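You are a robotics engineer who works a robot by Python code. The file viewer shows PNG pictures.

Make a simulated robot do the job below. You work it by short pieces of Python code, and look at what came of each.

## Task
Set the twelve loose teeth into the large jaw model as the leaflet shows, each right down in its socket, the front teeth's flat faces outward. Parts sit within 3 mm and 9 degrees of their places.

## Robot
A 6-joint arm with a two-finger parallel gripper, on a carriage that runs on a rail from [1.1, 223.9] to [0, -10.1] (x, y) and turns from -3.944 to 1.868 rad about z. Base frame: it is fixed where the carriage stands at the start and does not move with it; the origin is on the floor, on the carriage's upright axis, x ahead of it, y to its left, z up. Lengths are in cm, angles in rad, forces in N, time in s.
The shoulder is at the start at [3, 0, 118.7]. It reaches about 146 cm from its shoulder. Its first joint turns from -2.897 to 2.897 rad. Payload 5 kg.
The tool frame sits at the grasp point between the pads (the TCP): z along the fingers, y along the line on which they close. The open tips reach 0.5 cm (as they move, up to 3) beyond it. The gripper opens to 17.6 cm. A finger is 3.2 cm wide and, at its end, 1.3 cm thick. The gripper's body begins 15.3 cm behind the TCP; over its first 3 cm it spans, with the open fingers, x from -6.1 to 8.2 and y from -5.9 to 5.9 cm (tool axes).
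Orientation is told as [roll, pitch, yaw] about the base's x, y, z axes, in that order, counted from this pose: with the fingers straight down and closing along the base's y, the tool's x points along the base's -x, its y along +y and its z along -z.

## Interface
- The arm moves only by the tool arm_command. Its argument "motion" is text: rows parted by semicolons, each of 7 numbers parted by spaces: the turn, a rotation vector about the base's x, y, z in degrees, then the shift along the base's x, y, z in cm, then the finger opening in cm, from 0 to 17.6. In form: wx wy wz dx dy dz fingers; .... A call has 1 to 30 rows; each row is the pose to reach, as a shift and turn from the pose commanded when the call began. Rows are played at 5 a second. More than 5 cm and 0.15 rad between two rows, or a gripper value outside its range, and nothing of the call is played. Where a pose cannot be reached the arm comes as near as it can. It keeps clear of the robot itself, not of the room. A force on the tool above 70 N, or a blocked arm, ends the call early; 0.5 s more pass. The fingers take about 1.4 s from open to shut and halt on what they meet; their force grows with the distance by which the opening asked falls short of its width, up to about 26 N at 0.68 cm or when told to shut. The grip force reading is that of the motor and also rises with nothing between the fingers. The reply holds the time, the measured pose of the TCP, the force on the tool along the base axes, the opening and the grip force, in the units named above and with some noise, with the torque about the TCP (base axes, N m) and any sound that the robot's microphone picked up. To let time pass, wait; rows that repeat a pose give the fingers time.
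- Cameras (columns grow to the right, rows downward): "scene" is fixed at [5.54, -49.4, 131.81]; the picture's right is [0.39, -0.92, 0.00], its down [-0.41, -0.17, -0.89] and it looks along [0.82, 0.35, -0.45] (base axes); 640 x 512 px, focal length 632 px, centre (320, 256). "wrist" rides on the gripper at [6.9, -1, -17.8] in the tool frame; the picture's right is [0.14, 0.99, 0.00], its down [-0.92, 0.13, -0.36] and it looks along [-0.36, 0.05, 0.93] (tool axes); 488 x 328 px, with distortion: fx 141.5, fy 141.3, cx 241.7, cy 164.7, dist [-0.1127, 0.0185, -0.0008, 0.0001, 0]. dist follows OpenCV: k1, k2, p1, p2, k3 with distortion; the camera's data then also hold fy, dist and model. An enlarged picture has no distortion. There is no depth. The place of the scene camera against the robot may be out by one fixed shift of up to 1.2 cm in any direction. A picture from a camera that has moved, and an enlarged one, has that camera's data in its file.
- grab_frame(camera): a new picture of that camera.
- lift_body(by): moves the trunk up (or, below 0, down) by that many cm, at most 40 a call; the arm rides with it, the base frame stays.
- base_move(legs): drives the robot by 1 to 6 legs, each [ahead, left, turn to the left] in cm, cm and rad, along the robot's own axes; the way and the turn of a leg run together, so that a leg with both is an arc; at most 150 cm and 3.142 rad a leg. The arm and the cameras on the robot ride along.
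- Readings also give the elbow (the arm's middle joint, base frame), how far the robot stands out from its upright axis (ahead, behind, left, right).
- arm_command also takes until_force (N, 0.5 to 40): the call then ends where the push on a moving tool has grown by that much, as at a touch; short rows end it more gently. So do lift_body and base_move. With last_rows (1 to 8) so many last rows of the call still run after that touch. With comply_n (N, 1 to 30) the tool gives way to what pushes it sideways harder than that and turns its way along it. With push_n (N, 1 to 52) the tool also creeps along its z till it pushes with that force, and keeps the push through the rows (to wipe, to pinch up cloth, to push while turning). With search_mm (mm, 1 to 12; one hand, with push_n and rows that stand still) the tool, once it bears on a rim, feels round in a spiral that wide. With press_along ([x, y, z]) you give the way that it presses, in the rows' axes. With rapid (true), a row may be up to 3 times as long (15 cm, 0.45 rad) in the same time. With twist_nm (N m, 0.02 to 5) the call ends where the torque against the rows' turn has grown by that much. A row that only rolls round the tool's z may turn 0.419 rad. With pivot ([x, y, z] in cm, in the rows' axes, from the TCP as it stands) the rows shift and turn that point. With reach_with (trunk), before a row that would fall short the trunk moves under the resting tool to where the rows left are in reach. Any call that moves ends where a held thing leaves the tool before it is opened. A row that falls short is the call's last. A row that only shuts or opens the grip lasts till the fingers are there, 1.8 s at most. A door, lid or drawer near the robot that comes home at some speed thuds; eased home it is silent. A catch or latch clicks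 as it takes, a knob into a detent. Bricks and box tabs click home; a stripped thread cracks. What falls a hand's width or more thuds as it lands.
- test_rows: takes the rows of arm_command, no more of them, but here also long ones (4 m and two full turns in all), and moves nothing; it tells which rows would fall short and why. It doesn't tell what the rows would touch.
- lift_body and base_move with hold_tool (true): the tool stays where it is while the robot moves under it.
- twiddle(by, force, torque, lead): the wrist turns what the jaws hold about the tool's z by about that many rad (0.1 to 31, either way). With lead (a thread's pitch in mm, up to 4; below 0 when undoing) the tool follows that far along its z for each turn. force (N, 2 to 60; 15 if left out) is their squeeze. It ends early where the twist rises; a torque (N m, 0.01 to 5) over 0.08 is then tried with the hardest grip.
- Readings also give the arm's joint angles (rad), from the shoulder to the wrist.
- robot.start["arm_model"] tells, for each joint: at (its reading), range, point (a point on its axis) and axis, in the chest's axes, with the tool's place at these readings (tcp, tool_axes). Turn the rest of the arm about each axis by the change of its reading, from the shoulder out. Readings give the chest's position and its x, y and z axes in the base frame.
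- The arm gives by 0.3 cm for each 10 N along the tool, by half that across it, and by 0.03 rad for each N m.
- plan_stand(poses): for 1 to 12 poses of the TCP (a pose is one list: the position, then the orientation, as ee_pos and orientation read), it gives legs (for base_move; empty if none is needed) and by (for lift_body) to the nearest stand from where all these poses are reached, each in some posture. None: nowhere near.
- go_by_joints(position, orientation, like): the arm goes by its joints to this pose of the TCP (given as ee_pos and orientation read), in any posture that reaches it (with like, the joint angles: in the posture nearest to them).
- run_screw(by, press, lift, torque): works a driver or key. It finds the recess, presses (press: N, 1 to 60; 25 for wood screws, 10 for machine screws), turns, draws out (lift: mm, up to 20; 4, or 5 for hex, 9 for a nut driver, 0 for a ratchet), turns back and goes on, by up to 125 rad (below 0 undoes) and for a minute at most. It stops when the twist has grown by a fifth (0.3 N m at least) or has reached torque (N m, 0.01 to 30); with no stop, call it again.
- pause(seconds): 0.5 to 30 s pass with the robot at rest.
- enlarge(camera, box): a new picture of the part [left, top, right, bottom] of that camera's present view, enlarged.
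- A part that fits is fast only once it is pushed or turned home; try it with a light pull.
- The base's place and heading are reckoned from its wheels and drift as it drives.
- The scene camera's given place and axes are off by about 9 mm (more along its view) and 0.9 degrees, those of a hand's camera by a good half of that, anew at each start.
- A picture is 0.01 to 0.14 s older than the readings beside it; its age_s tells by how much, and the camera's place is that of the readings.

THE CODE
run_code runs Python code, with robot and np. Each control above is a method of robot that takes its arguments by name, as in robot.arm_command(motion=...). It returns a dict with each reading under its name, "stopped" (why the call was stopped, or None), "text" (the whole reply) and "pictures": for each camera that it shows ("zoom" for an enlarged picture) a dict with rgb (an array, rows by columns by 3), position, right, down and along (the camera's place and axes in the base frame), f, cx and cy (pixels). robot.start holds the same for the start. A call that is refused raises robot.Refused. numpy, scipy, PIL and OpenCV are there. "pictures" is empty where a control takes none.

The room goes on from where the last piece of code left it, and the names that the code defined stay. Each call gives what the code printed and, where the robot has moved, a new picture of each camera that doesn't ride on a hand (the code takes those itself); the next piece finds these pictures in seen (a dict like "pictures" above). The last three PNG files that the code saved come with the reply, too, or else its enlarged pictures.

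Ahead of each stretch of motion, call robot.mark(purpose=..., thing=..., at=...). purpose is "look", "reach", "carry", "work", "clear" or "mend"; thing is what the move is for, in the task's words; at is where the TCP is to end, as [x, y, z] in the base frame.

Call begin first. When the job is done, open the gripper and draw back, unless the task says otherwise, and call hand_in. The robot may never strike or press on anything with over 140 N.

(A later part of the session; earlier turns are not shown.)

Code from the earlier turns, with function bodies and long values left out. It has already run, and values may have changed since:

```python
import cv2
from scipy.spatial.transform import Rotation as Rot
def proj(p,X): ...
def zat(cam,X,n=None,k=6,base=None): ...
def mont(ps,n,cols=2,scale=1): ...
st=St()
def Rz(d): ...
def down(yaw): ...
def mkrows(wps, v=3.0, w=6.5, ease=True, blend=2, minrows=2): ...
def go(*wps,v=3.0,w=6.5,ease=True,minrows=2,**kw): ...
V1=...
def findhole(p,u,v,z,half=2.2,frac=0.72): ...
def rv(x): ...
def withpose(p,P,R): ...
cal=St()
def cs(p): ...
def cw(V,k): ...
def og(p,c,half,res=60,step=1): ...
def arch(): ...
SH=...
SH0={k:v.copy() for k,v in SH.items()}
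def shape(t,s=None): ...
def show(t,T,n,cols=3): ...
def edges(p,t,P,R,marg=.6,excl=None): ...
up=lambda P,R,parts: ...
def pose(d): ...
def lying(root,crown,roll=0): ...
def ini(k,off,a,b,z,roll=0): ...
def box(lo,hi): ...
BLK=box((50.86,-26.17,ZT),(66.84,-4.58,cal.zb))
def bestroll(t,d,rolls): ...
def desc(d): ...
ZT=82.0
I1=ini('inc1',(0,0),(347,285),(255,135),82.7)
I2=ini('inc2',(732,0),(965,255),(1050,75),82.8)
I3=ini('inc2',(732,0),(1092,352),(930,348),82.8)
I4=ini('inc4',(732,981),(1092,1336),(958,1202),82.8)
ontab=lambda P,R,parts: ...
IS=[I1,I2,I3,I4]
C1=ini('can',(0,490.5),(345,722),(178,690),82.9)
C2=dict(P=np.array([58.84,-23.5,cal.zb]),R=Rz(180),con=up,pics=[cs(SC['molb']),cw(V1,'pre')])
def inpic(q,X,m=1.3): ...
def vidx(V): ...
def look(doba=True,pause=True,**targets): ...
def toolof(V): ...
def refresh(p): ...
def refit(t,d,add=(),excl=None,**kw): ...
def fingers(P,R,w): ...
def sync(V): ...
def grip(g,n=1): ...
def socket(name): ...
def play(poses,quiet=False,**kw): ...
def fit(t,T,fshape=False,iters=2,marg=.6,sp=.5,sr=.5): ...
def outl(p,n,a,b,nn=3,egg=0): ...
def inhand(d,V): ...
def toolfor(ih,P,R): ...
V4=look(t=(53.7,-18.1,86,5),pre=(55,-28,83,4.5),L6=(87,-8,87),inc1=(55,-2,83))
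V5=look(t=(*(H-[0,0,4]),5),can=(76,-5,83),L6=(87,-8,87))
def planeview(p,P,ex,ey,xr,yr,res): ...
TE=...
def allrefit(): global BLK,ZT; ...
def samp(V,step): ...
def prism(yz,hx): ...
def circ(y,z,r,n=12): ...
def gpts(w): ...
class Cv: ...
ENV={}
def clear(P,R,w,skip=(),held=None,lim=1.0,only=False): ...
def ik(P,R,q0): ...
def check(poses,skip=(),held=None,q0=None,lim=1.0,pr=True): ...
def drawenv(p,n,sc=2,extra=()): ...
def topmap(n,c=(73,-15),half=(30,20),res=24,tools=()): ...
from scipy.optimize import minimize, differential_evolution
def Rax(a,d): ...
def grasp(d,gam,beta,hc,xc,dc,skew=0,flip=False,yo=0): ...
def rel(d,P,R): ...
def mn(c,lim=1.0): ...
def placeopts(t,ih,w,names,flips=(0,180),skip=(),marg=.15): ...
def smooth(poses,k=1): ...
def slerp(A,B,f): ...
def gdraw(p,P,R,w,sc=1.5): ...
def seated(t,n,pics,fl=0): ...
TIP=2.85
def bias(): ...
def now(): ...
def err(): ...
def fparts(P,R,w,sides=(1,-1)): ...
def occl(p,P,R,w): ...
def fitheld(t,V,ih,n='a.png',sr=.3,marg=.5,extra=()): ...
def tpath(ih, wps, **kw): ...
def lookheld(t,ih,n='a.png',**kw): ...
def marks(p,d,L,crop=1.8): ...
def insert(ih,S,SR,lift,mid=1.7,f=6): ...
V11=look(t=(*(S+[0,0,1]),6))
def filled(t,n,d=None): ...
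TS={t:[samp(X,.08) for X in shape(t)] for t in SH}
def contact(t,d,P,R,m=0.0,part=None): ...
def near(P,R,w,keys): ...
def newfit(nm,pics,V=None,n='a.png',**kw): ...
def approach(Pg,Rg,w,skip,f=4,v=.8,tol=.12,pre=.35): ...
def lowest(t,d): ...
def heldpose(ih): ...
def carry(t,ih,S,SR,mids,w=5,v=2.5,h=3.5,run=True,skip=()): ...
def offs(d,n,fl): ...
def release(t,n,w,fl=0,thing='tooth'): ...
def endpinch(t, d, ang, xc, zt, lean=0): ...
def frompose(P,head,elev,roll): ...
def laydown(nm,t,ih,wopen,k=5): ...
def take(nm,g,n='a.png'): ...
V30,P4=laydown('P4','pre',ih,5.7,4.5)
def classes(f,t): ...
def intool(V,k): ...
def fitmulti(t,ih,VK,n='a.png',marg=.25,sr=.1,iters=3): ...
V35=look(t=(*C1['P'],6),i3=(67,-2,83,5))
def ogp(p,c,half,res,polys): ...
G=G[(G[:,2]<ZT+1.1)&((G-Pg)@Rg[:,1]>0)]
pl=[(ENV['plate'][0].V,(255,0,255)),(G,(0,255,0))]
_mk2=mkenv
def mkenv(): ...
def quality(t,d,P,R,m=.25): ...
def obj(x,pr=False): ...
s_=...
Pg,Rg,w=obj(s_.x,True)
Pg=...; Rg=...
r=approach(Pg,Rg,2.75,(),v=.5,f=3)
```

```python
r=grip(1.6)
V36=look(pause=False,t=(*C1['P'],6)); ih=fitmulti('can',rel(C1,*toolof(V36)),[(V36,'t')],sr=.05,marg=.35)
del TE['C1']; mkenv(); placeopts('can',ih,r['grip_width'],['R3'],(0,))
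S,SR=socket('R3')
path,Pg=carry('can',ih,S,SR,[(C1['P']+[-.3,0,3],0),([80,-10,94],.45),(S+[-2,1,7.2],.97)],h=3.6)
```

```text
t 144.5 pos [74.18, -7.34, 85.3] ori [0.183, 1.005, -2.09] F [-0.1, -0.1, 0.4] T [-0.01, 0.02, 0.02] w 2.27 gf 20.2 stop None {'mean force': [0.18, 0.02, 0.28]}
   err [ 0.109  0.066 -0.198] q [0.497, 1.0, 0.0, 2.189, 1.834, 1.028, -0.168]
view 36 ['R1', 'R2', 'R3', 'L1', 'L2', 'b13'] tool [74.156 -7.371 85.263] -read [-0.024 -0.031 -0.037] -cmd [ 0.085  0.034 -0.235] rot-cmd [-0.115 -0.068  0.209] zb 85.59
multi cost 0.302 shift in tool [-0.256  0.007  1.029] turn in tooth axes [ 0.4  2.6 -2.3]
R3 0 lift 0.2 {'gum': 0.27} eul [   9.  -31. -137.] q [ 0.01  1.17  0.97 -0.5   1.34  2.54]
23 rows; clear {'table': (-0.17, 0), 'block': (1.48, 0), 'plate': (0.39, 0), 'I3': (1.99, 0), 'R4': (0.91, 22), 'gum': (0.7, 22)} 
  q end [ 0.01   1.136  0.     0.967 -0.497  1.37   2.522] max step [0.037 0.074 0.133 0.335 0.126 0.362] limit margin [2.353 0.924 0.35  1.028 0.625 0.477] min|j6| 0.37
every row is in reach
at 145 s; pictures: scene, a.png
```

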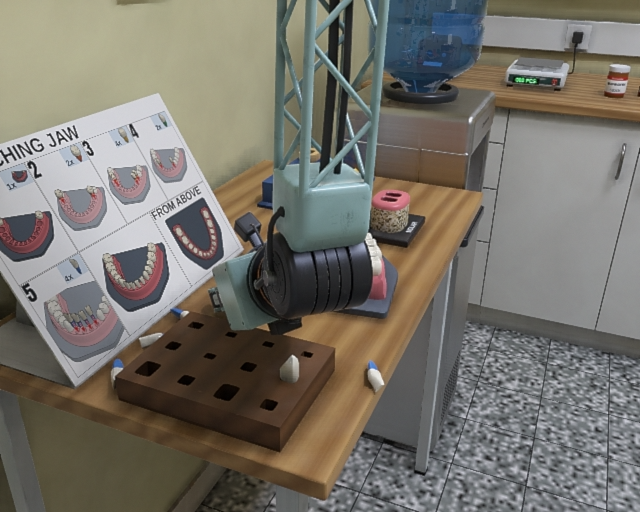

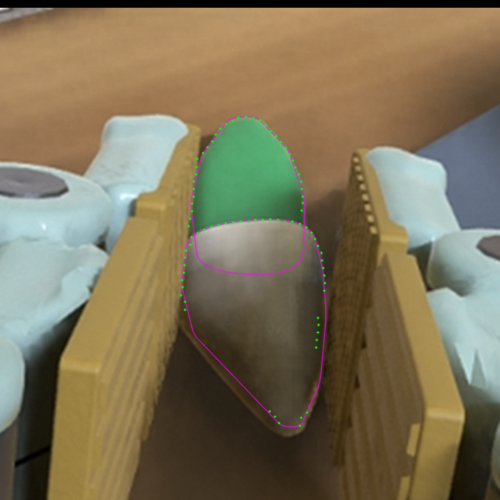

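```python
ih=rel(C1,*toolof(V36)); ih0=ih
path,Pg=carry('can',ih,S,SR,[(C1['P']+[-.3,0,3],0),([79,-8.5,93.5],.2),([90,-14,95],.55),(S+[-1,.5,7.2],.97)],h=3.6,w=4.5)
robot.mark(purpose='carry',thing='canine',at=(Pg+[0,0,1.7]).tolist())
play(path)
X=st.P+st.R@ih[0]; V37=look(t=(*X,6)); V37['sc']=zat('scene',X)
ih=fitmulti('can',ih0,[(V36,'t'),(V37,'sc'),(V37,'t')],marg=.3)
d=heldpose(ih); S,SR=offs(d,'R3',0)
```

```text
24 rows; clear {'table': (0.64, 0), 'block': (1.5, 0), 'plate': (0.54, 0), 'I3': (1.95, 0), 'R4': (0.91, 23), 'gum': (0.7, 23)} 
  q end [ 0.03   1.121  0.     1.001 -0.465  1.325  2.547] max step [0.032 0.066 0.096 0.259 0.1   0.283] limit margin [2.36  0.939 0.361 1.028 0.665 0.455] min|j6| 0.44
every row is in reach
t 149.8 pos [97.25, -17.08, 93.0] ori [0.154, -0.504, -2.431] F [-0.4, 0.3, 0.6] T [-0.03, -0.01, 0.04] w 2.24 gf 19.3 stop None {}
   err [ 0.024  0.136 -0.214] q [0.028, 1.126, 0.0, 0.995, -0.463, 1.326, 2.545]
view 37 ['L1', 'L2', 'L3', 'b00', 'b02', 'b11', 'b12', 'b21', 'b22', 'b23', 'b03', 'b13'] tool [ 97.323 -17.187  93.039] -read [ 0.083 -0.007 -0.051] -cmd [ 0.097  0.028 -0.175] rot-cmd [ 0.159 -0.019  0.091] zb 85.6
multi cost 0.524 shift in tool [-0.005 -0.003  0.111] turn in tooth axes [ 1.7  0.5 -3.9]
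to socket [ 0.075 -0.017  3.325] [-0.543 -1.666 -3.785]
at 150 s; pictures: scene, a.png
```

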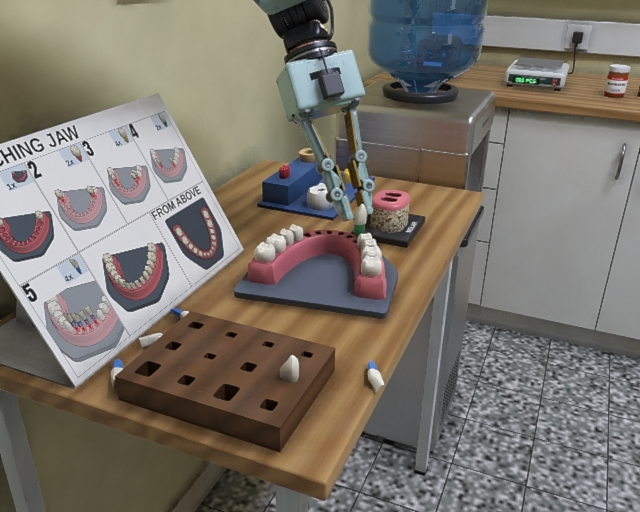

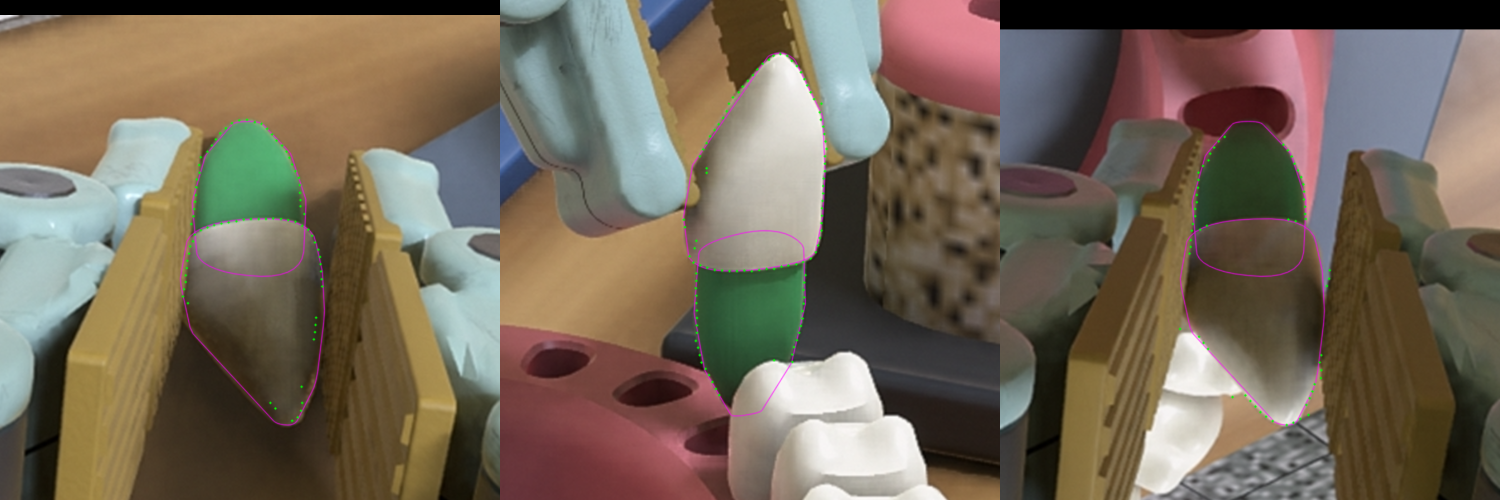

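```python
ims=[]
for V,g,ns in((V37,'g2',('L1','L2','L3')),(V30,'g1',('R1','R2','R3')),(V11,'g2',('L1','L2','L3'))):
    q=cw(V,g)
    for n in ns:
        Sx,Rx=socket(n); _,_,pts=findhole(q,*proj(q,Sx),Sx[2]); Y=(pts-Sx[:2])@Rx[:2,:2]; ev,evec=np.linalg.eigh(np.cov(Y.T)); v=evec[:,1]*np.sign(evec[1,1])
        print(n,Y.mean(0),np.ptp(Y,axis=0),round(np.degrees(np.arctan2(-v[0],v[1])),1))
        ims.append(outl(q,n,*((.75,1.05) if n[1]=='3' else (.58,.82)),2.6,.15))
mont(ims,'b.png',3,.7)
ih=(ih[0],ih[1]@Rz(1))
r=insert(ih,S,SR,1.7,mid=1.7)
e=heldpose(ih)['P']-S; print(e)
if e[2]<2.1 and np.linalg.norm(e[:2])<.17: V38=release('can','R3',3.0,thing='canine')
```

```text
L1 [-0.021 -0.007] [0.99  1.423] 1.3
L2 [-0.007  0.005] [0.922 1.385] -0.6
L3 [-0.006  0.009] [1.295 1.947] -0.9
R1 [-0.008 -0.005] [0.94  1.292] -1.8
R2 [-0.004 -0.009] [0.942 1.343] -3.5
R3 [ 0.005 -0.007] [1.23  1.878] -1.8
L1 [-0.001  0.001] [0.942 1.408] -0.1
L2 [-0.002 -0.003] [0.956 1.397] 0.1
L3 [-0.012  0.011] [1.282 1.873] -1.4
t 151.6 pos [97.35, -17.19, 91.36] ori [0.121, -0.513, -2.367] F [-1.5, 1.5, -0.1] T [-0.03, 0.04, -0.03] w 2.24 gf 19.5 stop None {}
   err [ 0.16  -0.043 -0.135] q [0.028, 1.143, 0.0, 0.991, -0.466, 1.318, 2.496]
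  offset [ 0.184 -0.068  1.619]
[ 0.18  -0.057  1.615]
at 152 s; pictures: scene, b.png
```

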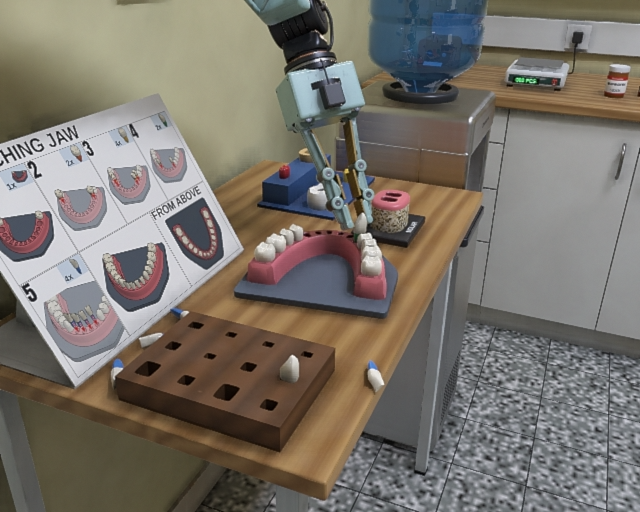

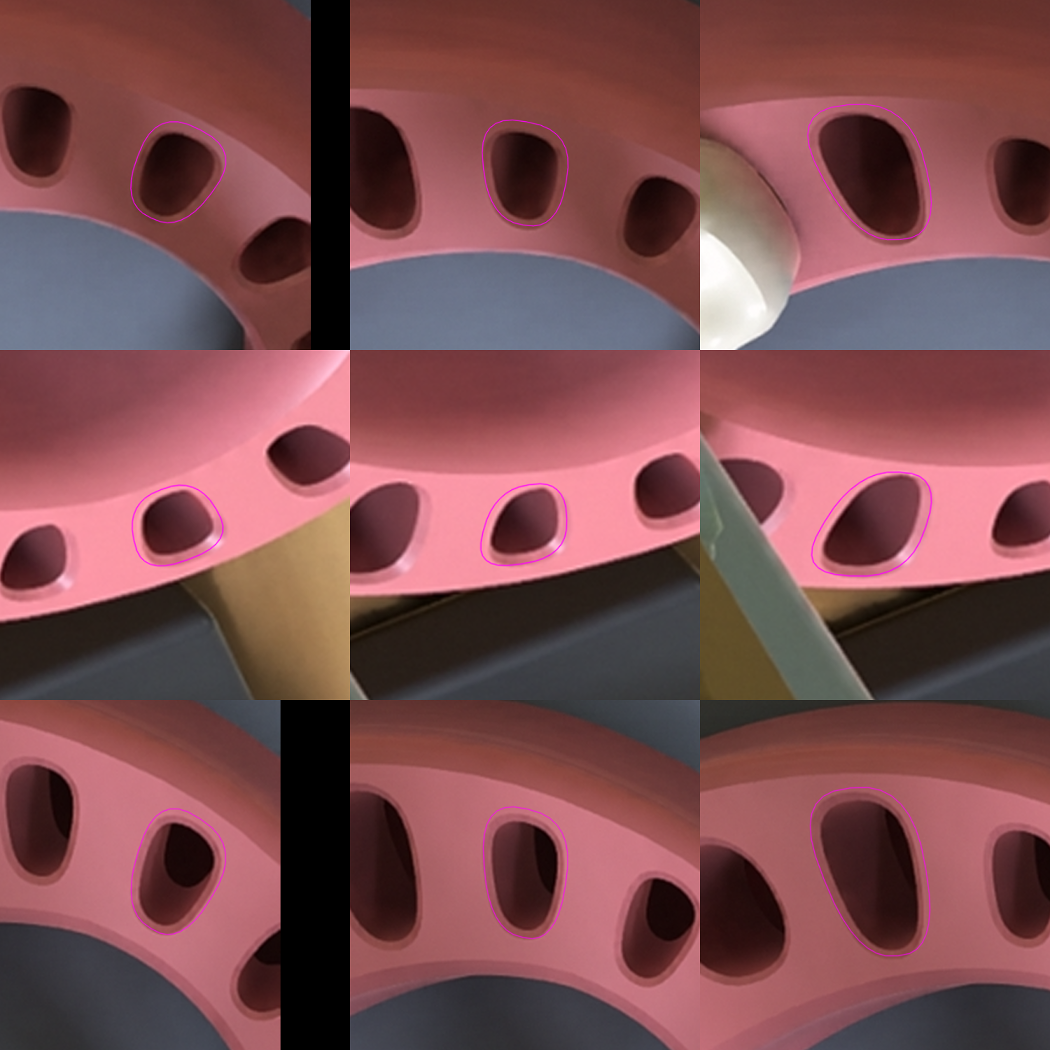

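```python
r=go((st.P+[-.15,.07,0],None,None),v=.2,ease=False)
e=heldpose(ih)['P']-S; print(e)
if e[2]<2.1 and np.linalg.norm(e[:2])<.17: V38=release('can','R3',3.0,thing='canine')
```

```text
t 152.2 pos [97.18, -17.07, 91.46] ori [0.123, -0.513, -2.367] F [-0.3, 0.3, -0.4] T [-0.01, -0.02, 0.02] w 2.24 gf 20.3 stop None {}
   err [ 0.14   0.007 -0.035] q [0.028, 1.14, 0.0, 1.002, -0.468, 1.311, 2.499]
[0.015 0.058 1.715]
t 152.9 pos [97.13, -17.01, 91.39] ori [0.123, -0.513, -2.36] F [0.0, -0.1, -1.1] T [0.05, 0.0, 0.01] w 2.97 gf 0.0 stop None {'mean force': [0.28, 0.01, 0.24]}
   err [ 0.09   0.067 -0.105] q [0.028, 1.138, 0.0, 1.004, -0.469, 1.311, 2.496]
view 38 ['L1', 'L2', 'L3', 'b00', 'b02', 'b11', 'b12', 'b21', 'b22', 'b23', 'b03', 'b13'] tool [ 97.185 -17.147  91.436] -read [ 0.055 -0.137  0.046] -cmd [ 0.144 -0.07  -0.059] rot-cmd [ 0.009 -0.074  0.237] zb 85.6
R3 cost 0.496 off [-0.037  0.022  0.102] rot [0.8 0.2 2.1]
at 153 s; pictures: scene, a.png
```

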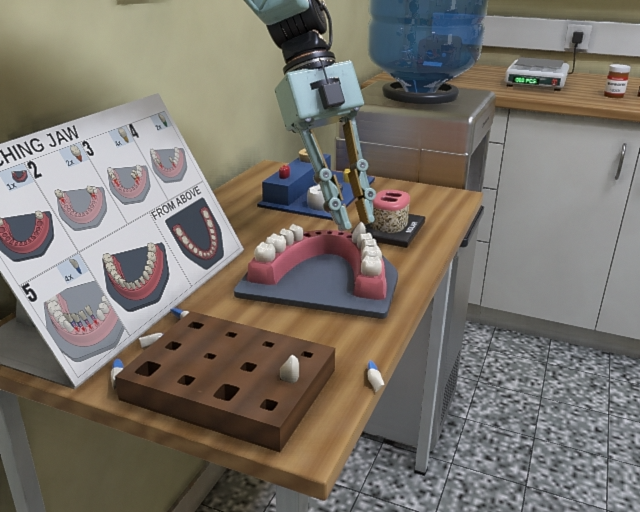

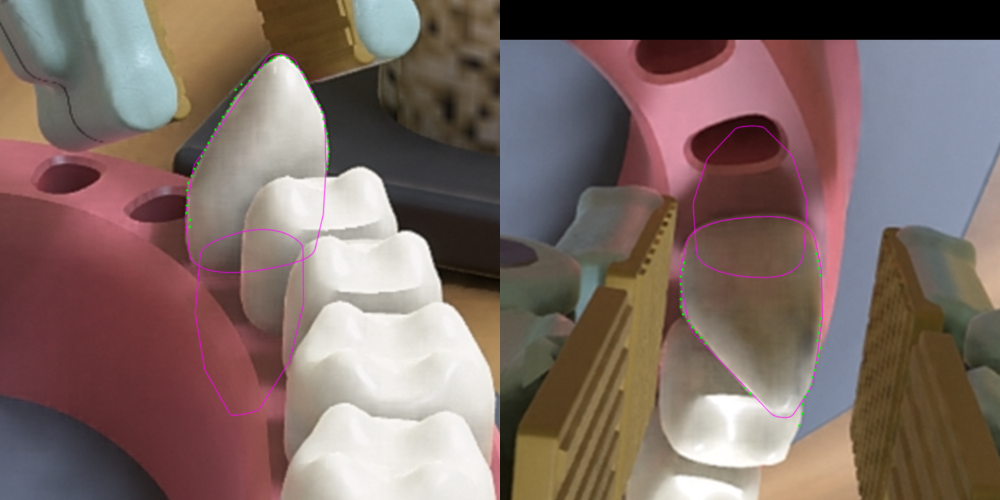

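```python
filled('can','R3')
Rg=down(-179.5); ihw=np.array([.6,0,TIP+.5]); Pg=C2['P']-Rg@ihw
path=smooth(mkrows([(st.P+[.3,.3,3.2],None,None),([80,-20,95.5],slerp(st.R,Rg,.6),3.3),(Pg+[1,0,6.5],Rg,None),(Pg+[0,0,4],Rg,None),(Pg+[0,0,1.6],Rg,None)]))
path=[(P,R,3.3) for P,R,g in path]
check(path,lim=2)
robot.mark(purpose='reach',thing='canine in the block',at=Pg.tolist())
play(path)
V39=look(t=(*(C2['P']+[0,0,1]),6),i1=(58,-2,83,5),i3=(66,-2,83,5),i4=(*I4['P'],6)); V39['sc']=zat('scene',C2['P']+[0,0,1])
r=approach(Pg,Rg,None,(),pre=0,v=.6)
if not r['stopped']:
    r=grip(1.55); ih0=rel(C2,*now()); print(ih0[0]); ih0[0][1]=0
    del TE['C2']; mkenv()
    S,SR=socket('L3'); X=st.P+st.R@ih0[0]
    path,Pg=carry('can',ih0,S,SR,[(X+[0,0,4],0),(X+[1,0,7],0.02),(S+[-2,-1,7.3],.98)],h=3.6,w=7,skip=('block',))
```

```text
18 rows; clear {'gum': (1.79, 0), 'R3': (0.88, 0), 'C2': (0.61, 17)} 
  q end [0.403 0.646 0.    2.215 0.    0.281 2.73 ] max step [0.034 0.057 0.114 0.055 0.085 0.066] limit margin [2.459 0.921 0.35  2.393 0.681 0.166] min|j6| 0.28
t 157.0 pos [58.24, -23.45, 90.38] ori [0.005, 0.003, -3.13] F [0.4, -0.5, -0.8] T [0.01, 0.03, 0.01] w 3.36 gf 0.2 stop None {}
   err [-0.019  0.04  -0.162] q [0.4, 0.649, 0.0, 2.222, -0.009, 0.267, 2.737]
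view 39 ['b20', 'b21', 'b12', 'b13', 'b22', 'b23', 'b02', 'b03'] tool [ 58.186 -23.465  90.341] -read [-0.044 -0.005 -0.059] -cmd [-0.074  0.025 -0.201] rot-cmd [-0.3   -0.156  0.26 ] zb 85.6
t 158.8 pos [58.38, -23.45, 88.99] ori [0.005, 0.001, -3.13] F [0.4, 0.0, -0.2] T [0.0, 0.03, 0.02] w 3.36 gf 0.1 stop None {}
   err [ 0.077  0.055 -0.073] q [0.4, 0.67, 0.0, 2.218, -0.01, 0.248, 2.738]
  off [ 0.076  0.035 -0.011] {'block': 0.42, 'C2': 0.53}
t 159.7 pos [58.37, -23.45, 89.01] ori [0.005, 0.003, -3.13] F [-0.1, 0.4, 0.4] T [0.0, 0.02, 0.01] w 2.19 gf 19.6 stop None {'mean force': [-0.03, -0.06, 0.0]}
   err [ 0.067  0.055 -0.053] q [0.4, 0.67, 0.0, 2.22, -0.01, 0.248, 2.738]
[0.523 0.019 3.361]
27 rows; clear {'table': (1.16, 0), 'L4': (0.9, 26), 'gum': (0.7, 26)} 
  q end [0.116 0.915 0.    1.379 0.009 0.847 0.473] max step [0.017 0.031 0.049 0.01  0.045 0.111] limit margin [2.459 1.144 0.346 2.852 1.138 0.264] min|j6| 0.25
every row is in reach
at 160 s; pictures: scene, 497_zoom.png, 498_zoom.png, 499_zoom.png
```

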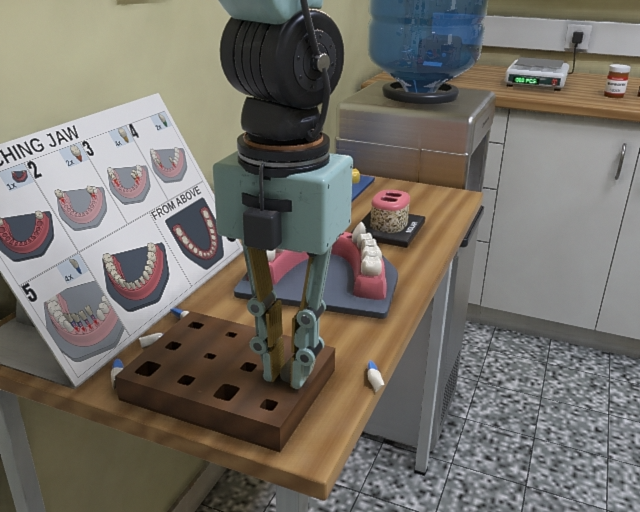

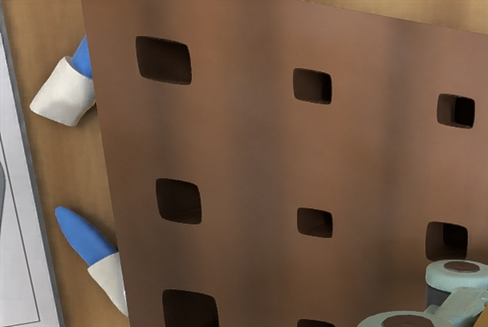

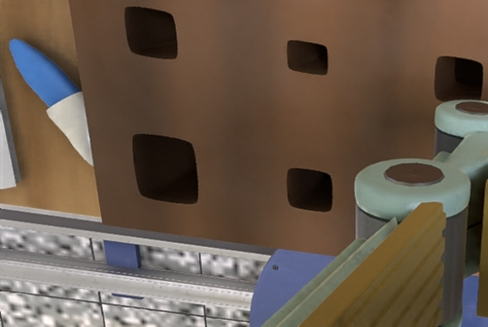

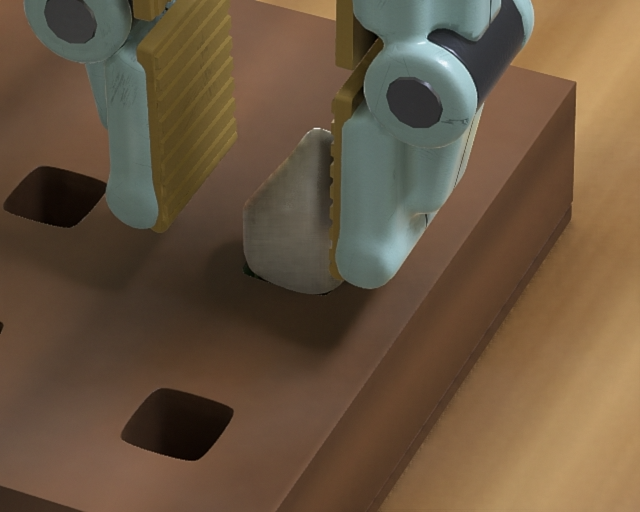

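```python
robot.mark(purpose='carry',thing='canine',at=(Pg+[0,0,1.7]).tolist())
play(path)
X=st.P+st.R@ih0[0]; V40=look(t=(*X,6),i3=(66,-2,83,5)); V40['sc']=zat('scene',X)
ih=fitmulti('can',ih0,[(V40,'sc'),(V40,'t')],marg=.3)
d=heldpose(ih); S,SR=offs(d,'L3',0)
```

```text
t 165.7 pos [95.01, -10.41, 93.4] ori [0.007, 0.004, -0.595] F [-0.5, -0.9, -0.7] T [0.01, 0.02, 0.01] w 2.19 gf 19.5 stop None {}
   err [ 0.087  0.013 -0.184] q [0.115, 0.918, 0.0, 1.379, 0.012, 0.845, 0.471]
view 40 no features; read-cmd [ 0.067  0.003 -0.164]
multi cost 0.656 shift in tool [ 0.194 -0.091  0.103] turn in tooth axes [-3.7  2.9 -0.3]
to socket [-0.146  0.041  3.333] [-1.309  4.482 -0.299]
at 166 s; pictures: scene, a.png
```

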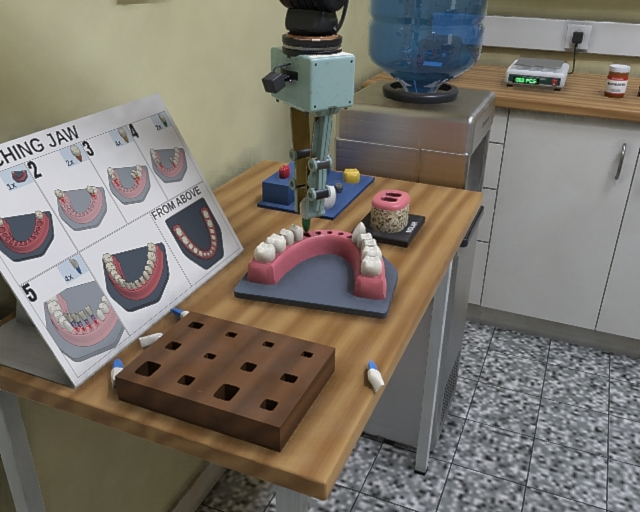

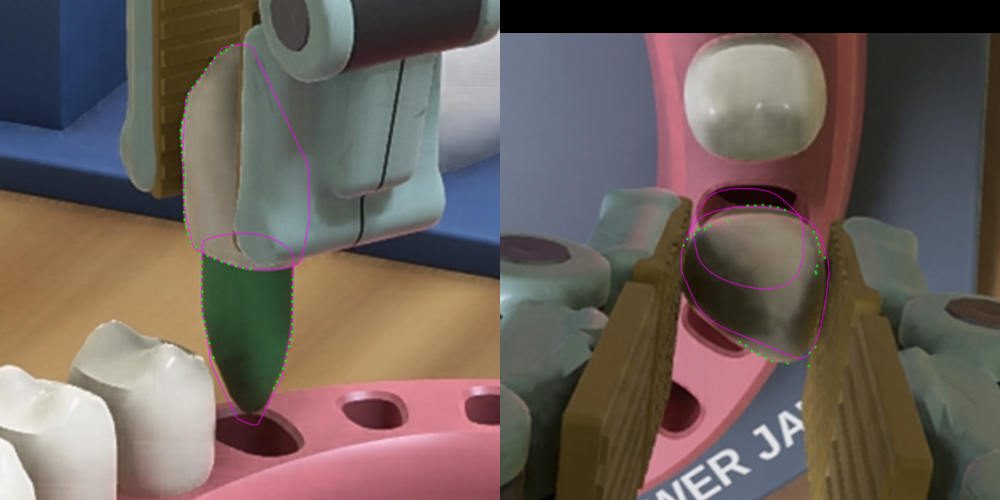

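```python
def fitpad(t,ih,VK,n='a.png',marg=.25,sx=.01,sry=.003,srz=.02):
    pics=[intool(V,k) for V,k in VK]; c0=ih[0]+ih[1][:,2]*.9
    def con(P,R,parts):
        w_=Rot.from_matrix(R@ih[1].T).as_rotvec(); c=P+R[:,2]*.9-c0
        return np.r_[c[0]/sx,c[2]/sx,w_[1]/sry,(w_@ih[1][:,2])/srz]
    d=dict(P=ih[0].copy(),R=ih[1].copy(),pics=pics,con=con,excl={i:occl(p,np.zeros(3),np.eye(3),VK[i][0]['w']) for i,p in enumerate(pics)})
    c=fit(t,[d],iters=3,sr=.2,marg=marg); show(t,[d],n,min(3,len(pics)))
    print('pad cost',c,'shift in tool',d['P']-ih[0],'turn in tooth axes',np.degrees(Rot.from_matrix(ih[1].T@d['R']).as_rotvec()).round(1))
    return d['P'],d['R']
ih=fitpad('can',ih0,[(V40,'sc'),(V40,'t')])
d=heldpose(ih); S,SR=offs(d,'L3',0)
mont([gdraw(cs(V40['sc']),*toolof(V40),2.19),outl(cw(V40,'t'),'L3',.75,1.05,2.6,.15)],'b.png')
```

```text
pad cost 1.178 shift in tool [0.046 0.085 0.025] turn in tooth axes [1.9 0.2 1.9]
to socket [0.075 0.104 3.412] [ 1.757 -0.938  1.891]
at 166 s; pictures: a.png, b.png
```

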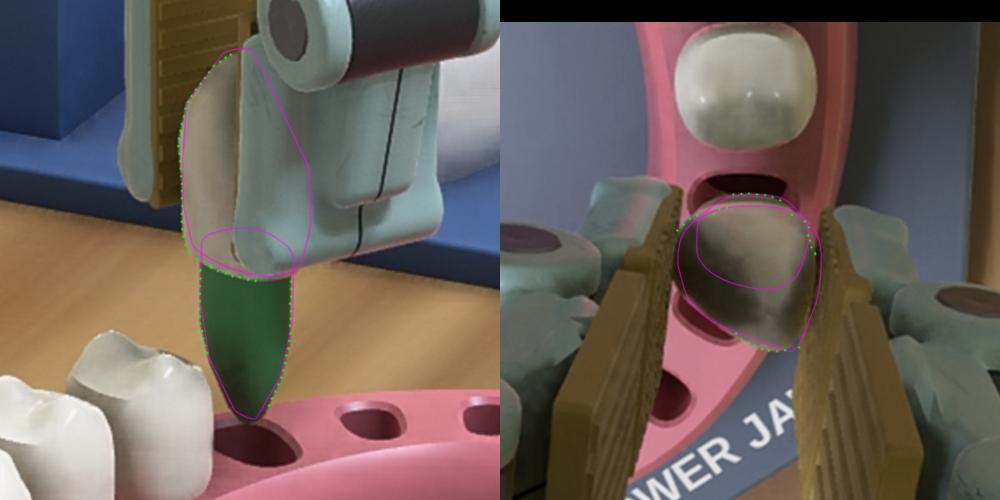

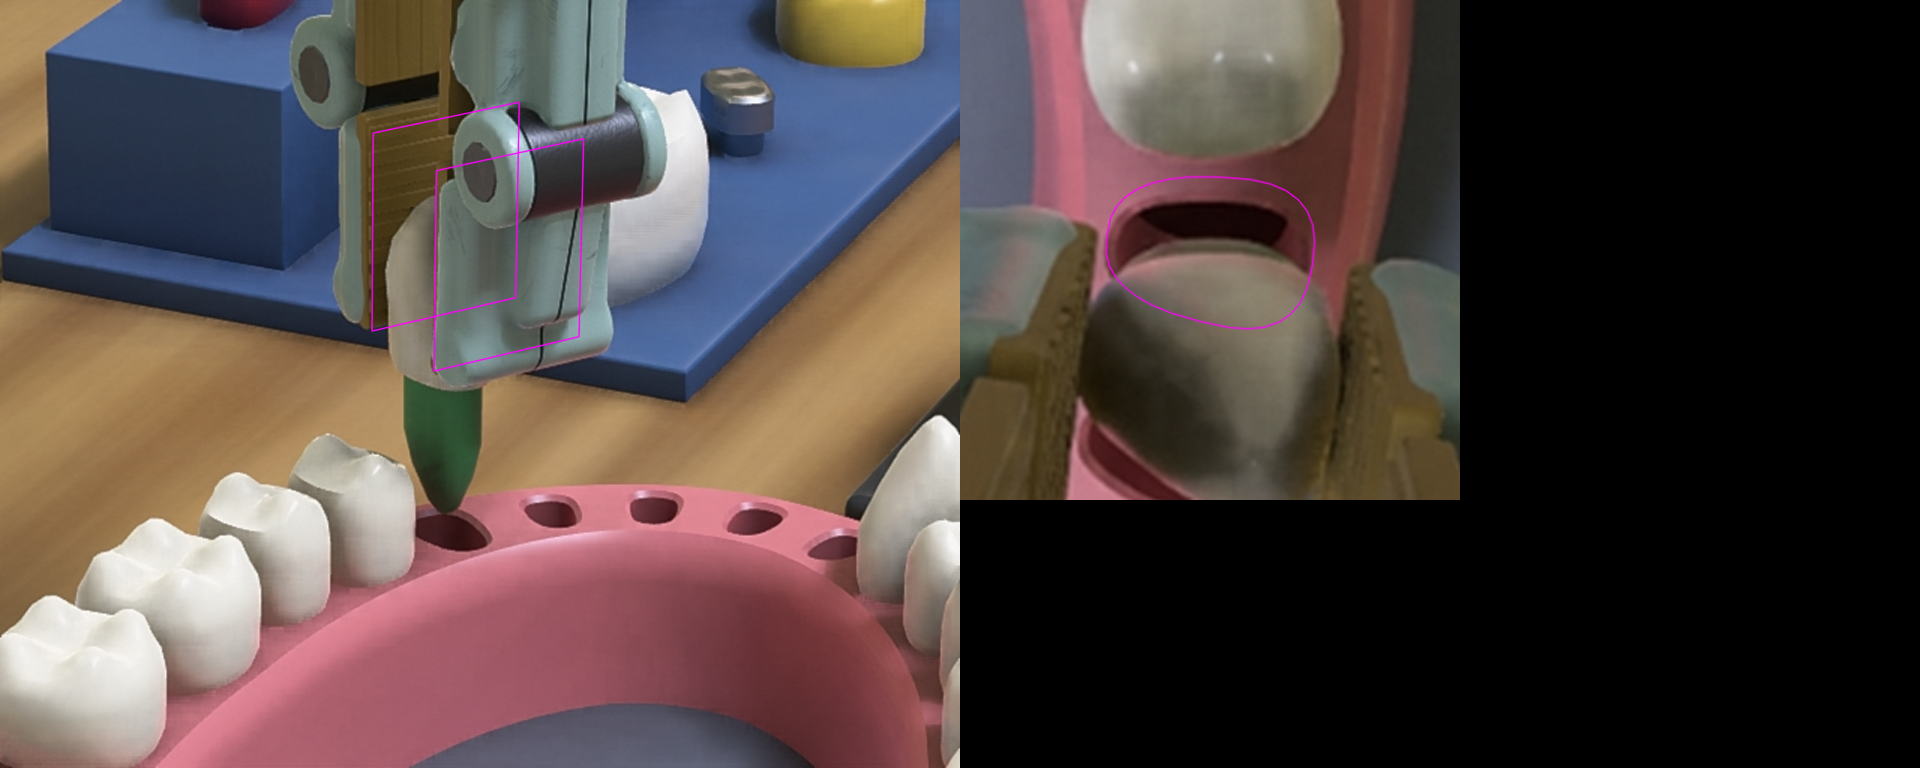

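```python
ih=(ih0[0]+[.08,.02,0],ih0[1])
def setin(t,n,ih,S,SR,wopen,thing,lift=1.7,tol=.14):
    r=insert(ih,S,SR,lift,mid=lift); e=heldpose(ih)['P']-S; print(e)
    if r['stopped']: return
    if tol<np.linalg.norm(e[:2])<.35:
        r=go((st.P-.7*e*[1,1,0],None,None),v=.2,ease=False); e=heldpose(ih)['P']-S; print(e)
    if e[2]<lift+.3 and np.linalg.norm(e[:2])<tol+.03: return release(t,n,wopen,thing=thing)
V41=setin('can','L3',ih,S,SR,2.9,'canine')
```

```text
t 167.4 pos [94.95, -10.43, 91.58] ori [0.007, 0.004, -0.595] F [0.2, 0.1, -0.1] T [0.03, 0.0, -0.03] w 2.19 gf 19.3 stop None {}
   err [ 0.013  0.056 -0.202] q [0.117, 0.935, 0.0, 1.381, 0.012, 0.827, 0.471]
  offset [-0.028  0.055  1.596]
[-0.029  0.058  1.597]
t 168.1 pos [94.95, -10.43, 91.57] ori [0.007, 0.004, -0.595] F [-0.5, -0.6, 1.1] T [0.01, 0.03, 0.02] w 2.91 gf 0.0 stop None {'mean force': [-0.14, -0.43, 0.11]}
   err [ 0.013  0.056 -0.212] q [0.117, 0.937, 0.0, 1.381, 0.012, 0.826, 0.471]
view 41 no features; read-cmd [ 0.013  0.056 -0.212]
L3 cost 0.953 off [ 0.004 -0.008  0.067] rot [ 0.8 -0.8  1.5]
at 168 s; pictures: scene, a.png
```

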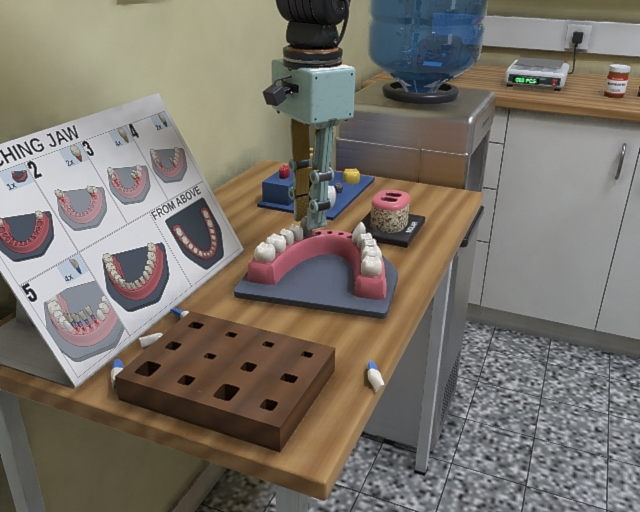

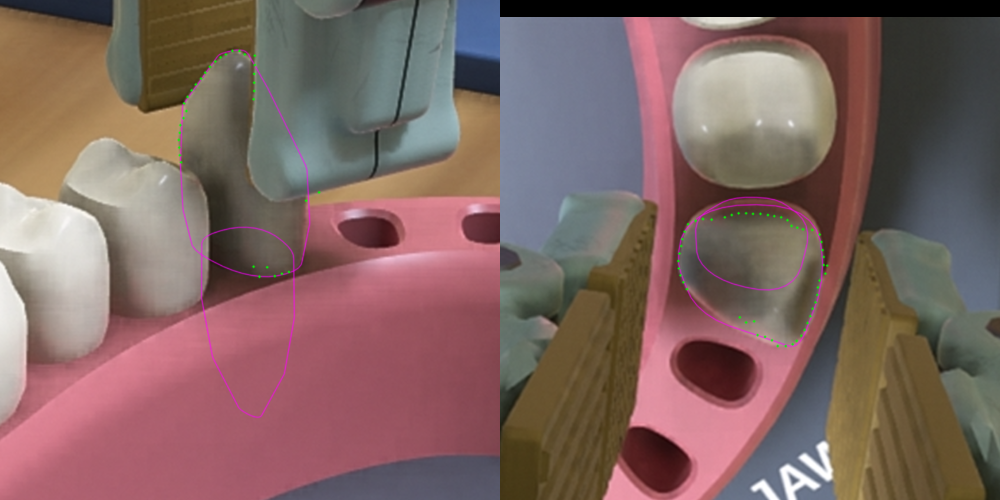

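```python
filled('can','L3')
for d_,add in((I1,[(V4,'inc1'),(V39,'i1')]),(I2,[(V35,'i3'),(V39,'i3'),(V40,'i3')]),(I3,[(V35,'i3'),(V39,'i3'),(V40,'i3')]),(I4,[(V39,'i4')])):
    for V,k in add: refit('inc',d_,[cw(V,k)],([BLK] if d_ is not I4 else [])+fparts(*toolof(V),V['w']),marg=.25,iters=1)
SH0['inc']=np.r_[2.77,2.89,2.6,.16,2.6,.12,[.62,.69,.71,.735,.75],[.8,.845,.66,.35,.08],[0,-.02,.12,.36,.55],[.44,.45,.36,.11],[.63,.66,.52,.17]]
SH['inc']=SH0['inc'].copy()
print(fit('inc',IS,True,2,marg=.2)); print(SH['inc'])
for d_ in IS: print(*desc(d_))
TS['inc']=[samp(X,.07) for X in shape('inc')]; mkenv()
show('inc',IS[:2],'a.png',4);show('inc',IS[2:],'b.png',4)
```

```text
0.3
[ 2.772  2.858  2.52   0.146  2.489  0.186  0.63   0.696  0.658  0.742  0.737  0.806  0.844  0.692  0.402  0.141  0.016 -0.001  0.166  0.386  0.513
  0.434  0.437  0.362  0.149  0.64   0.674  0.534  0.17 ]
[54.85 -1.53 82.68] head -139.6 elev 2.5 roll 170.7
[63.21 -2.11 82.86] head 147.8 elev 4.1 roll -139.0
[69.02 -1.9  82.88] head -105.0 elev -0.3 roll 87.7
[ 67.27 -31.28  82.88] head -154.8 elev 4.6 roll -38.6
at 168 s; pictures: a.png, b.png
```

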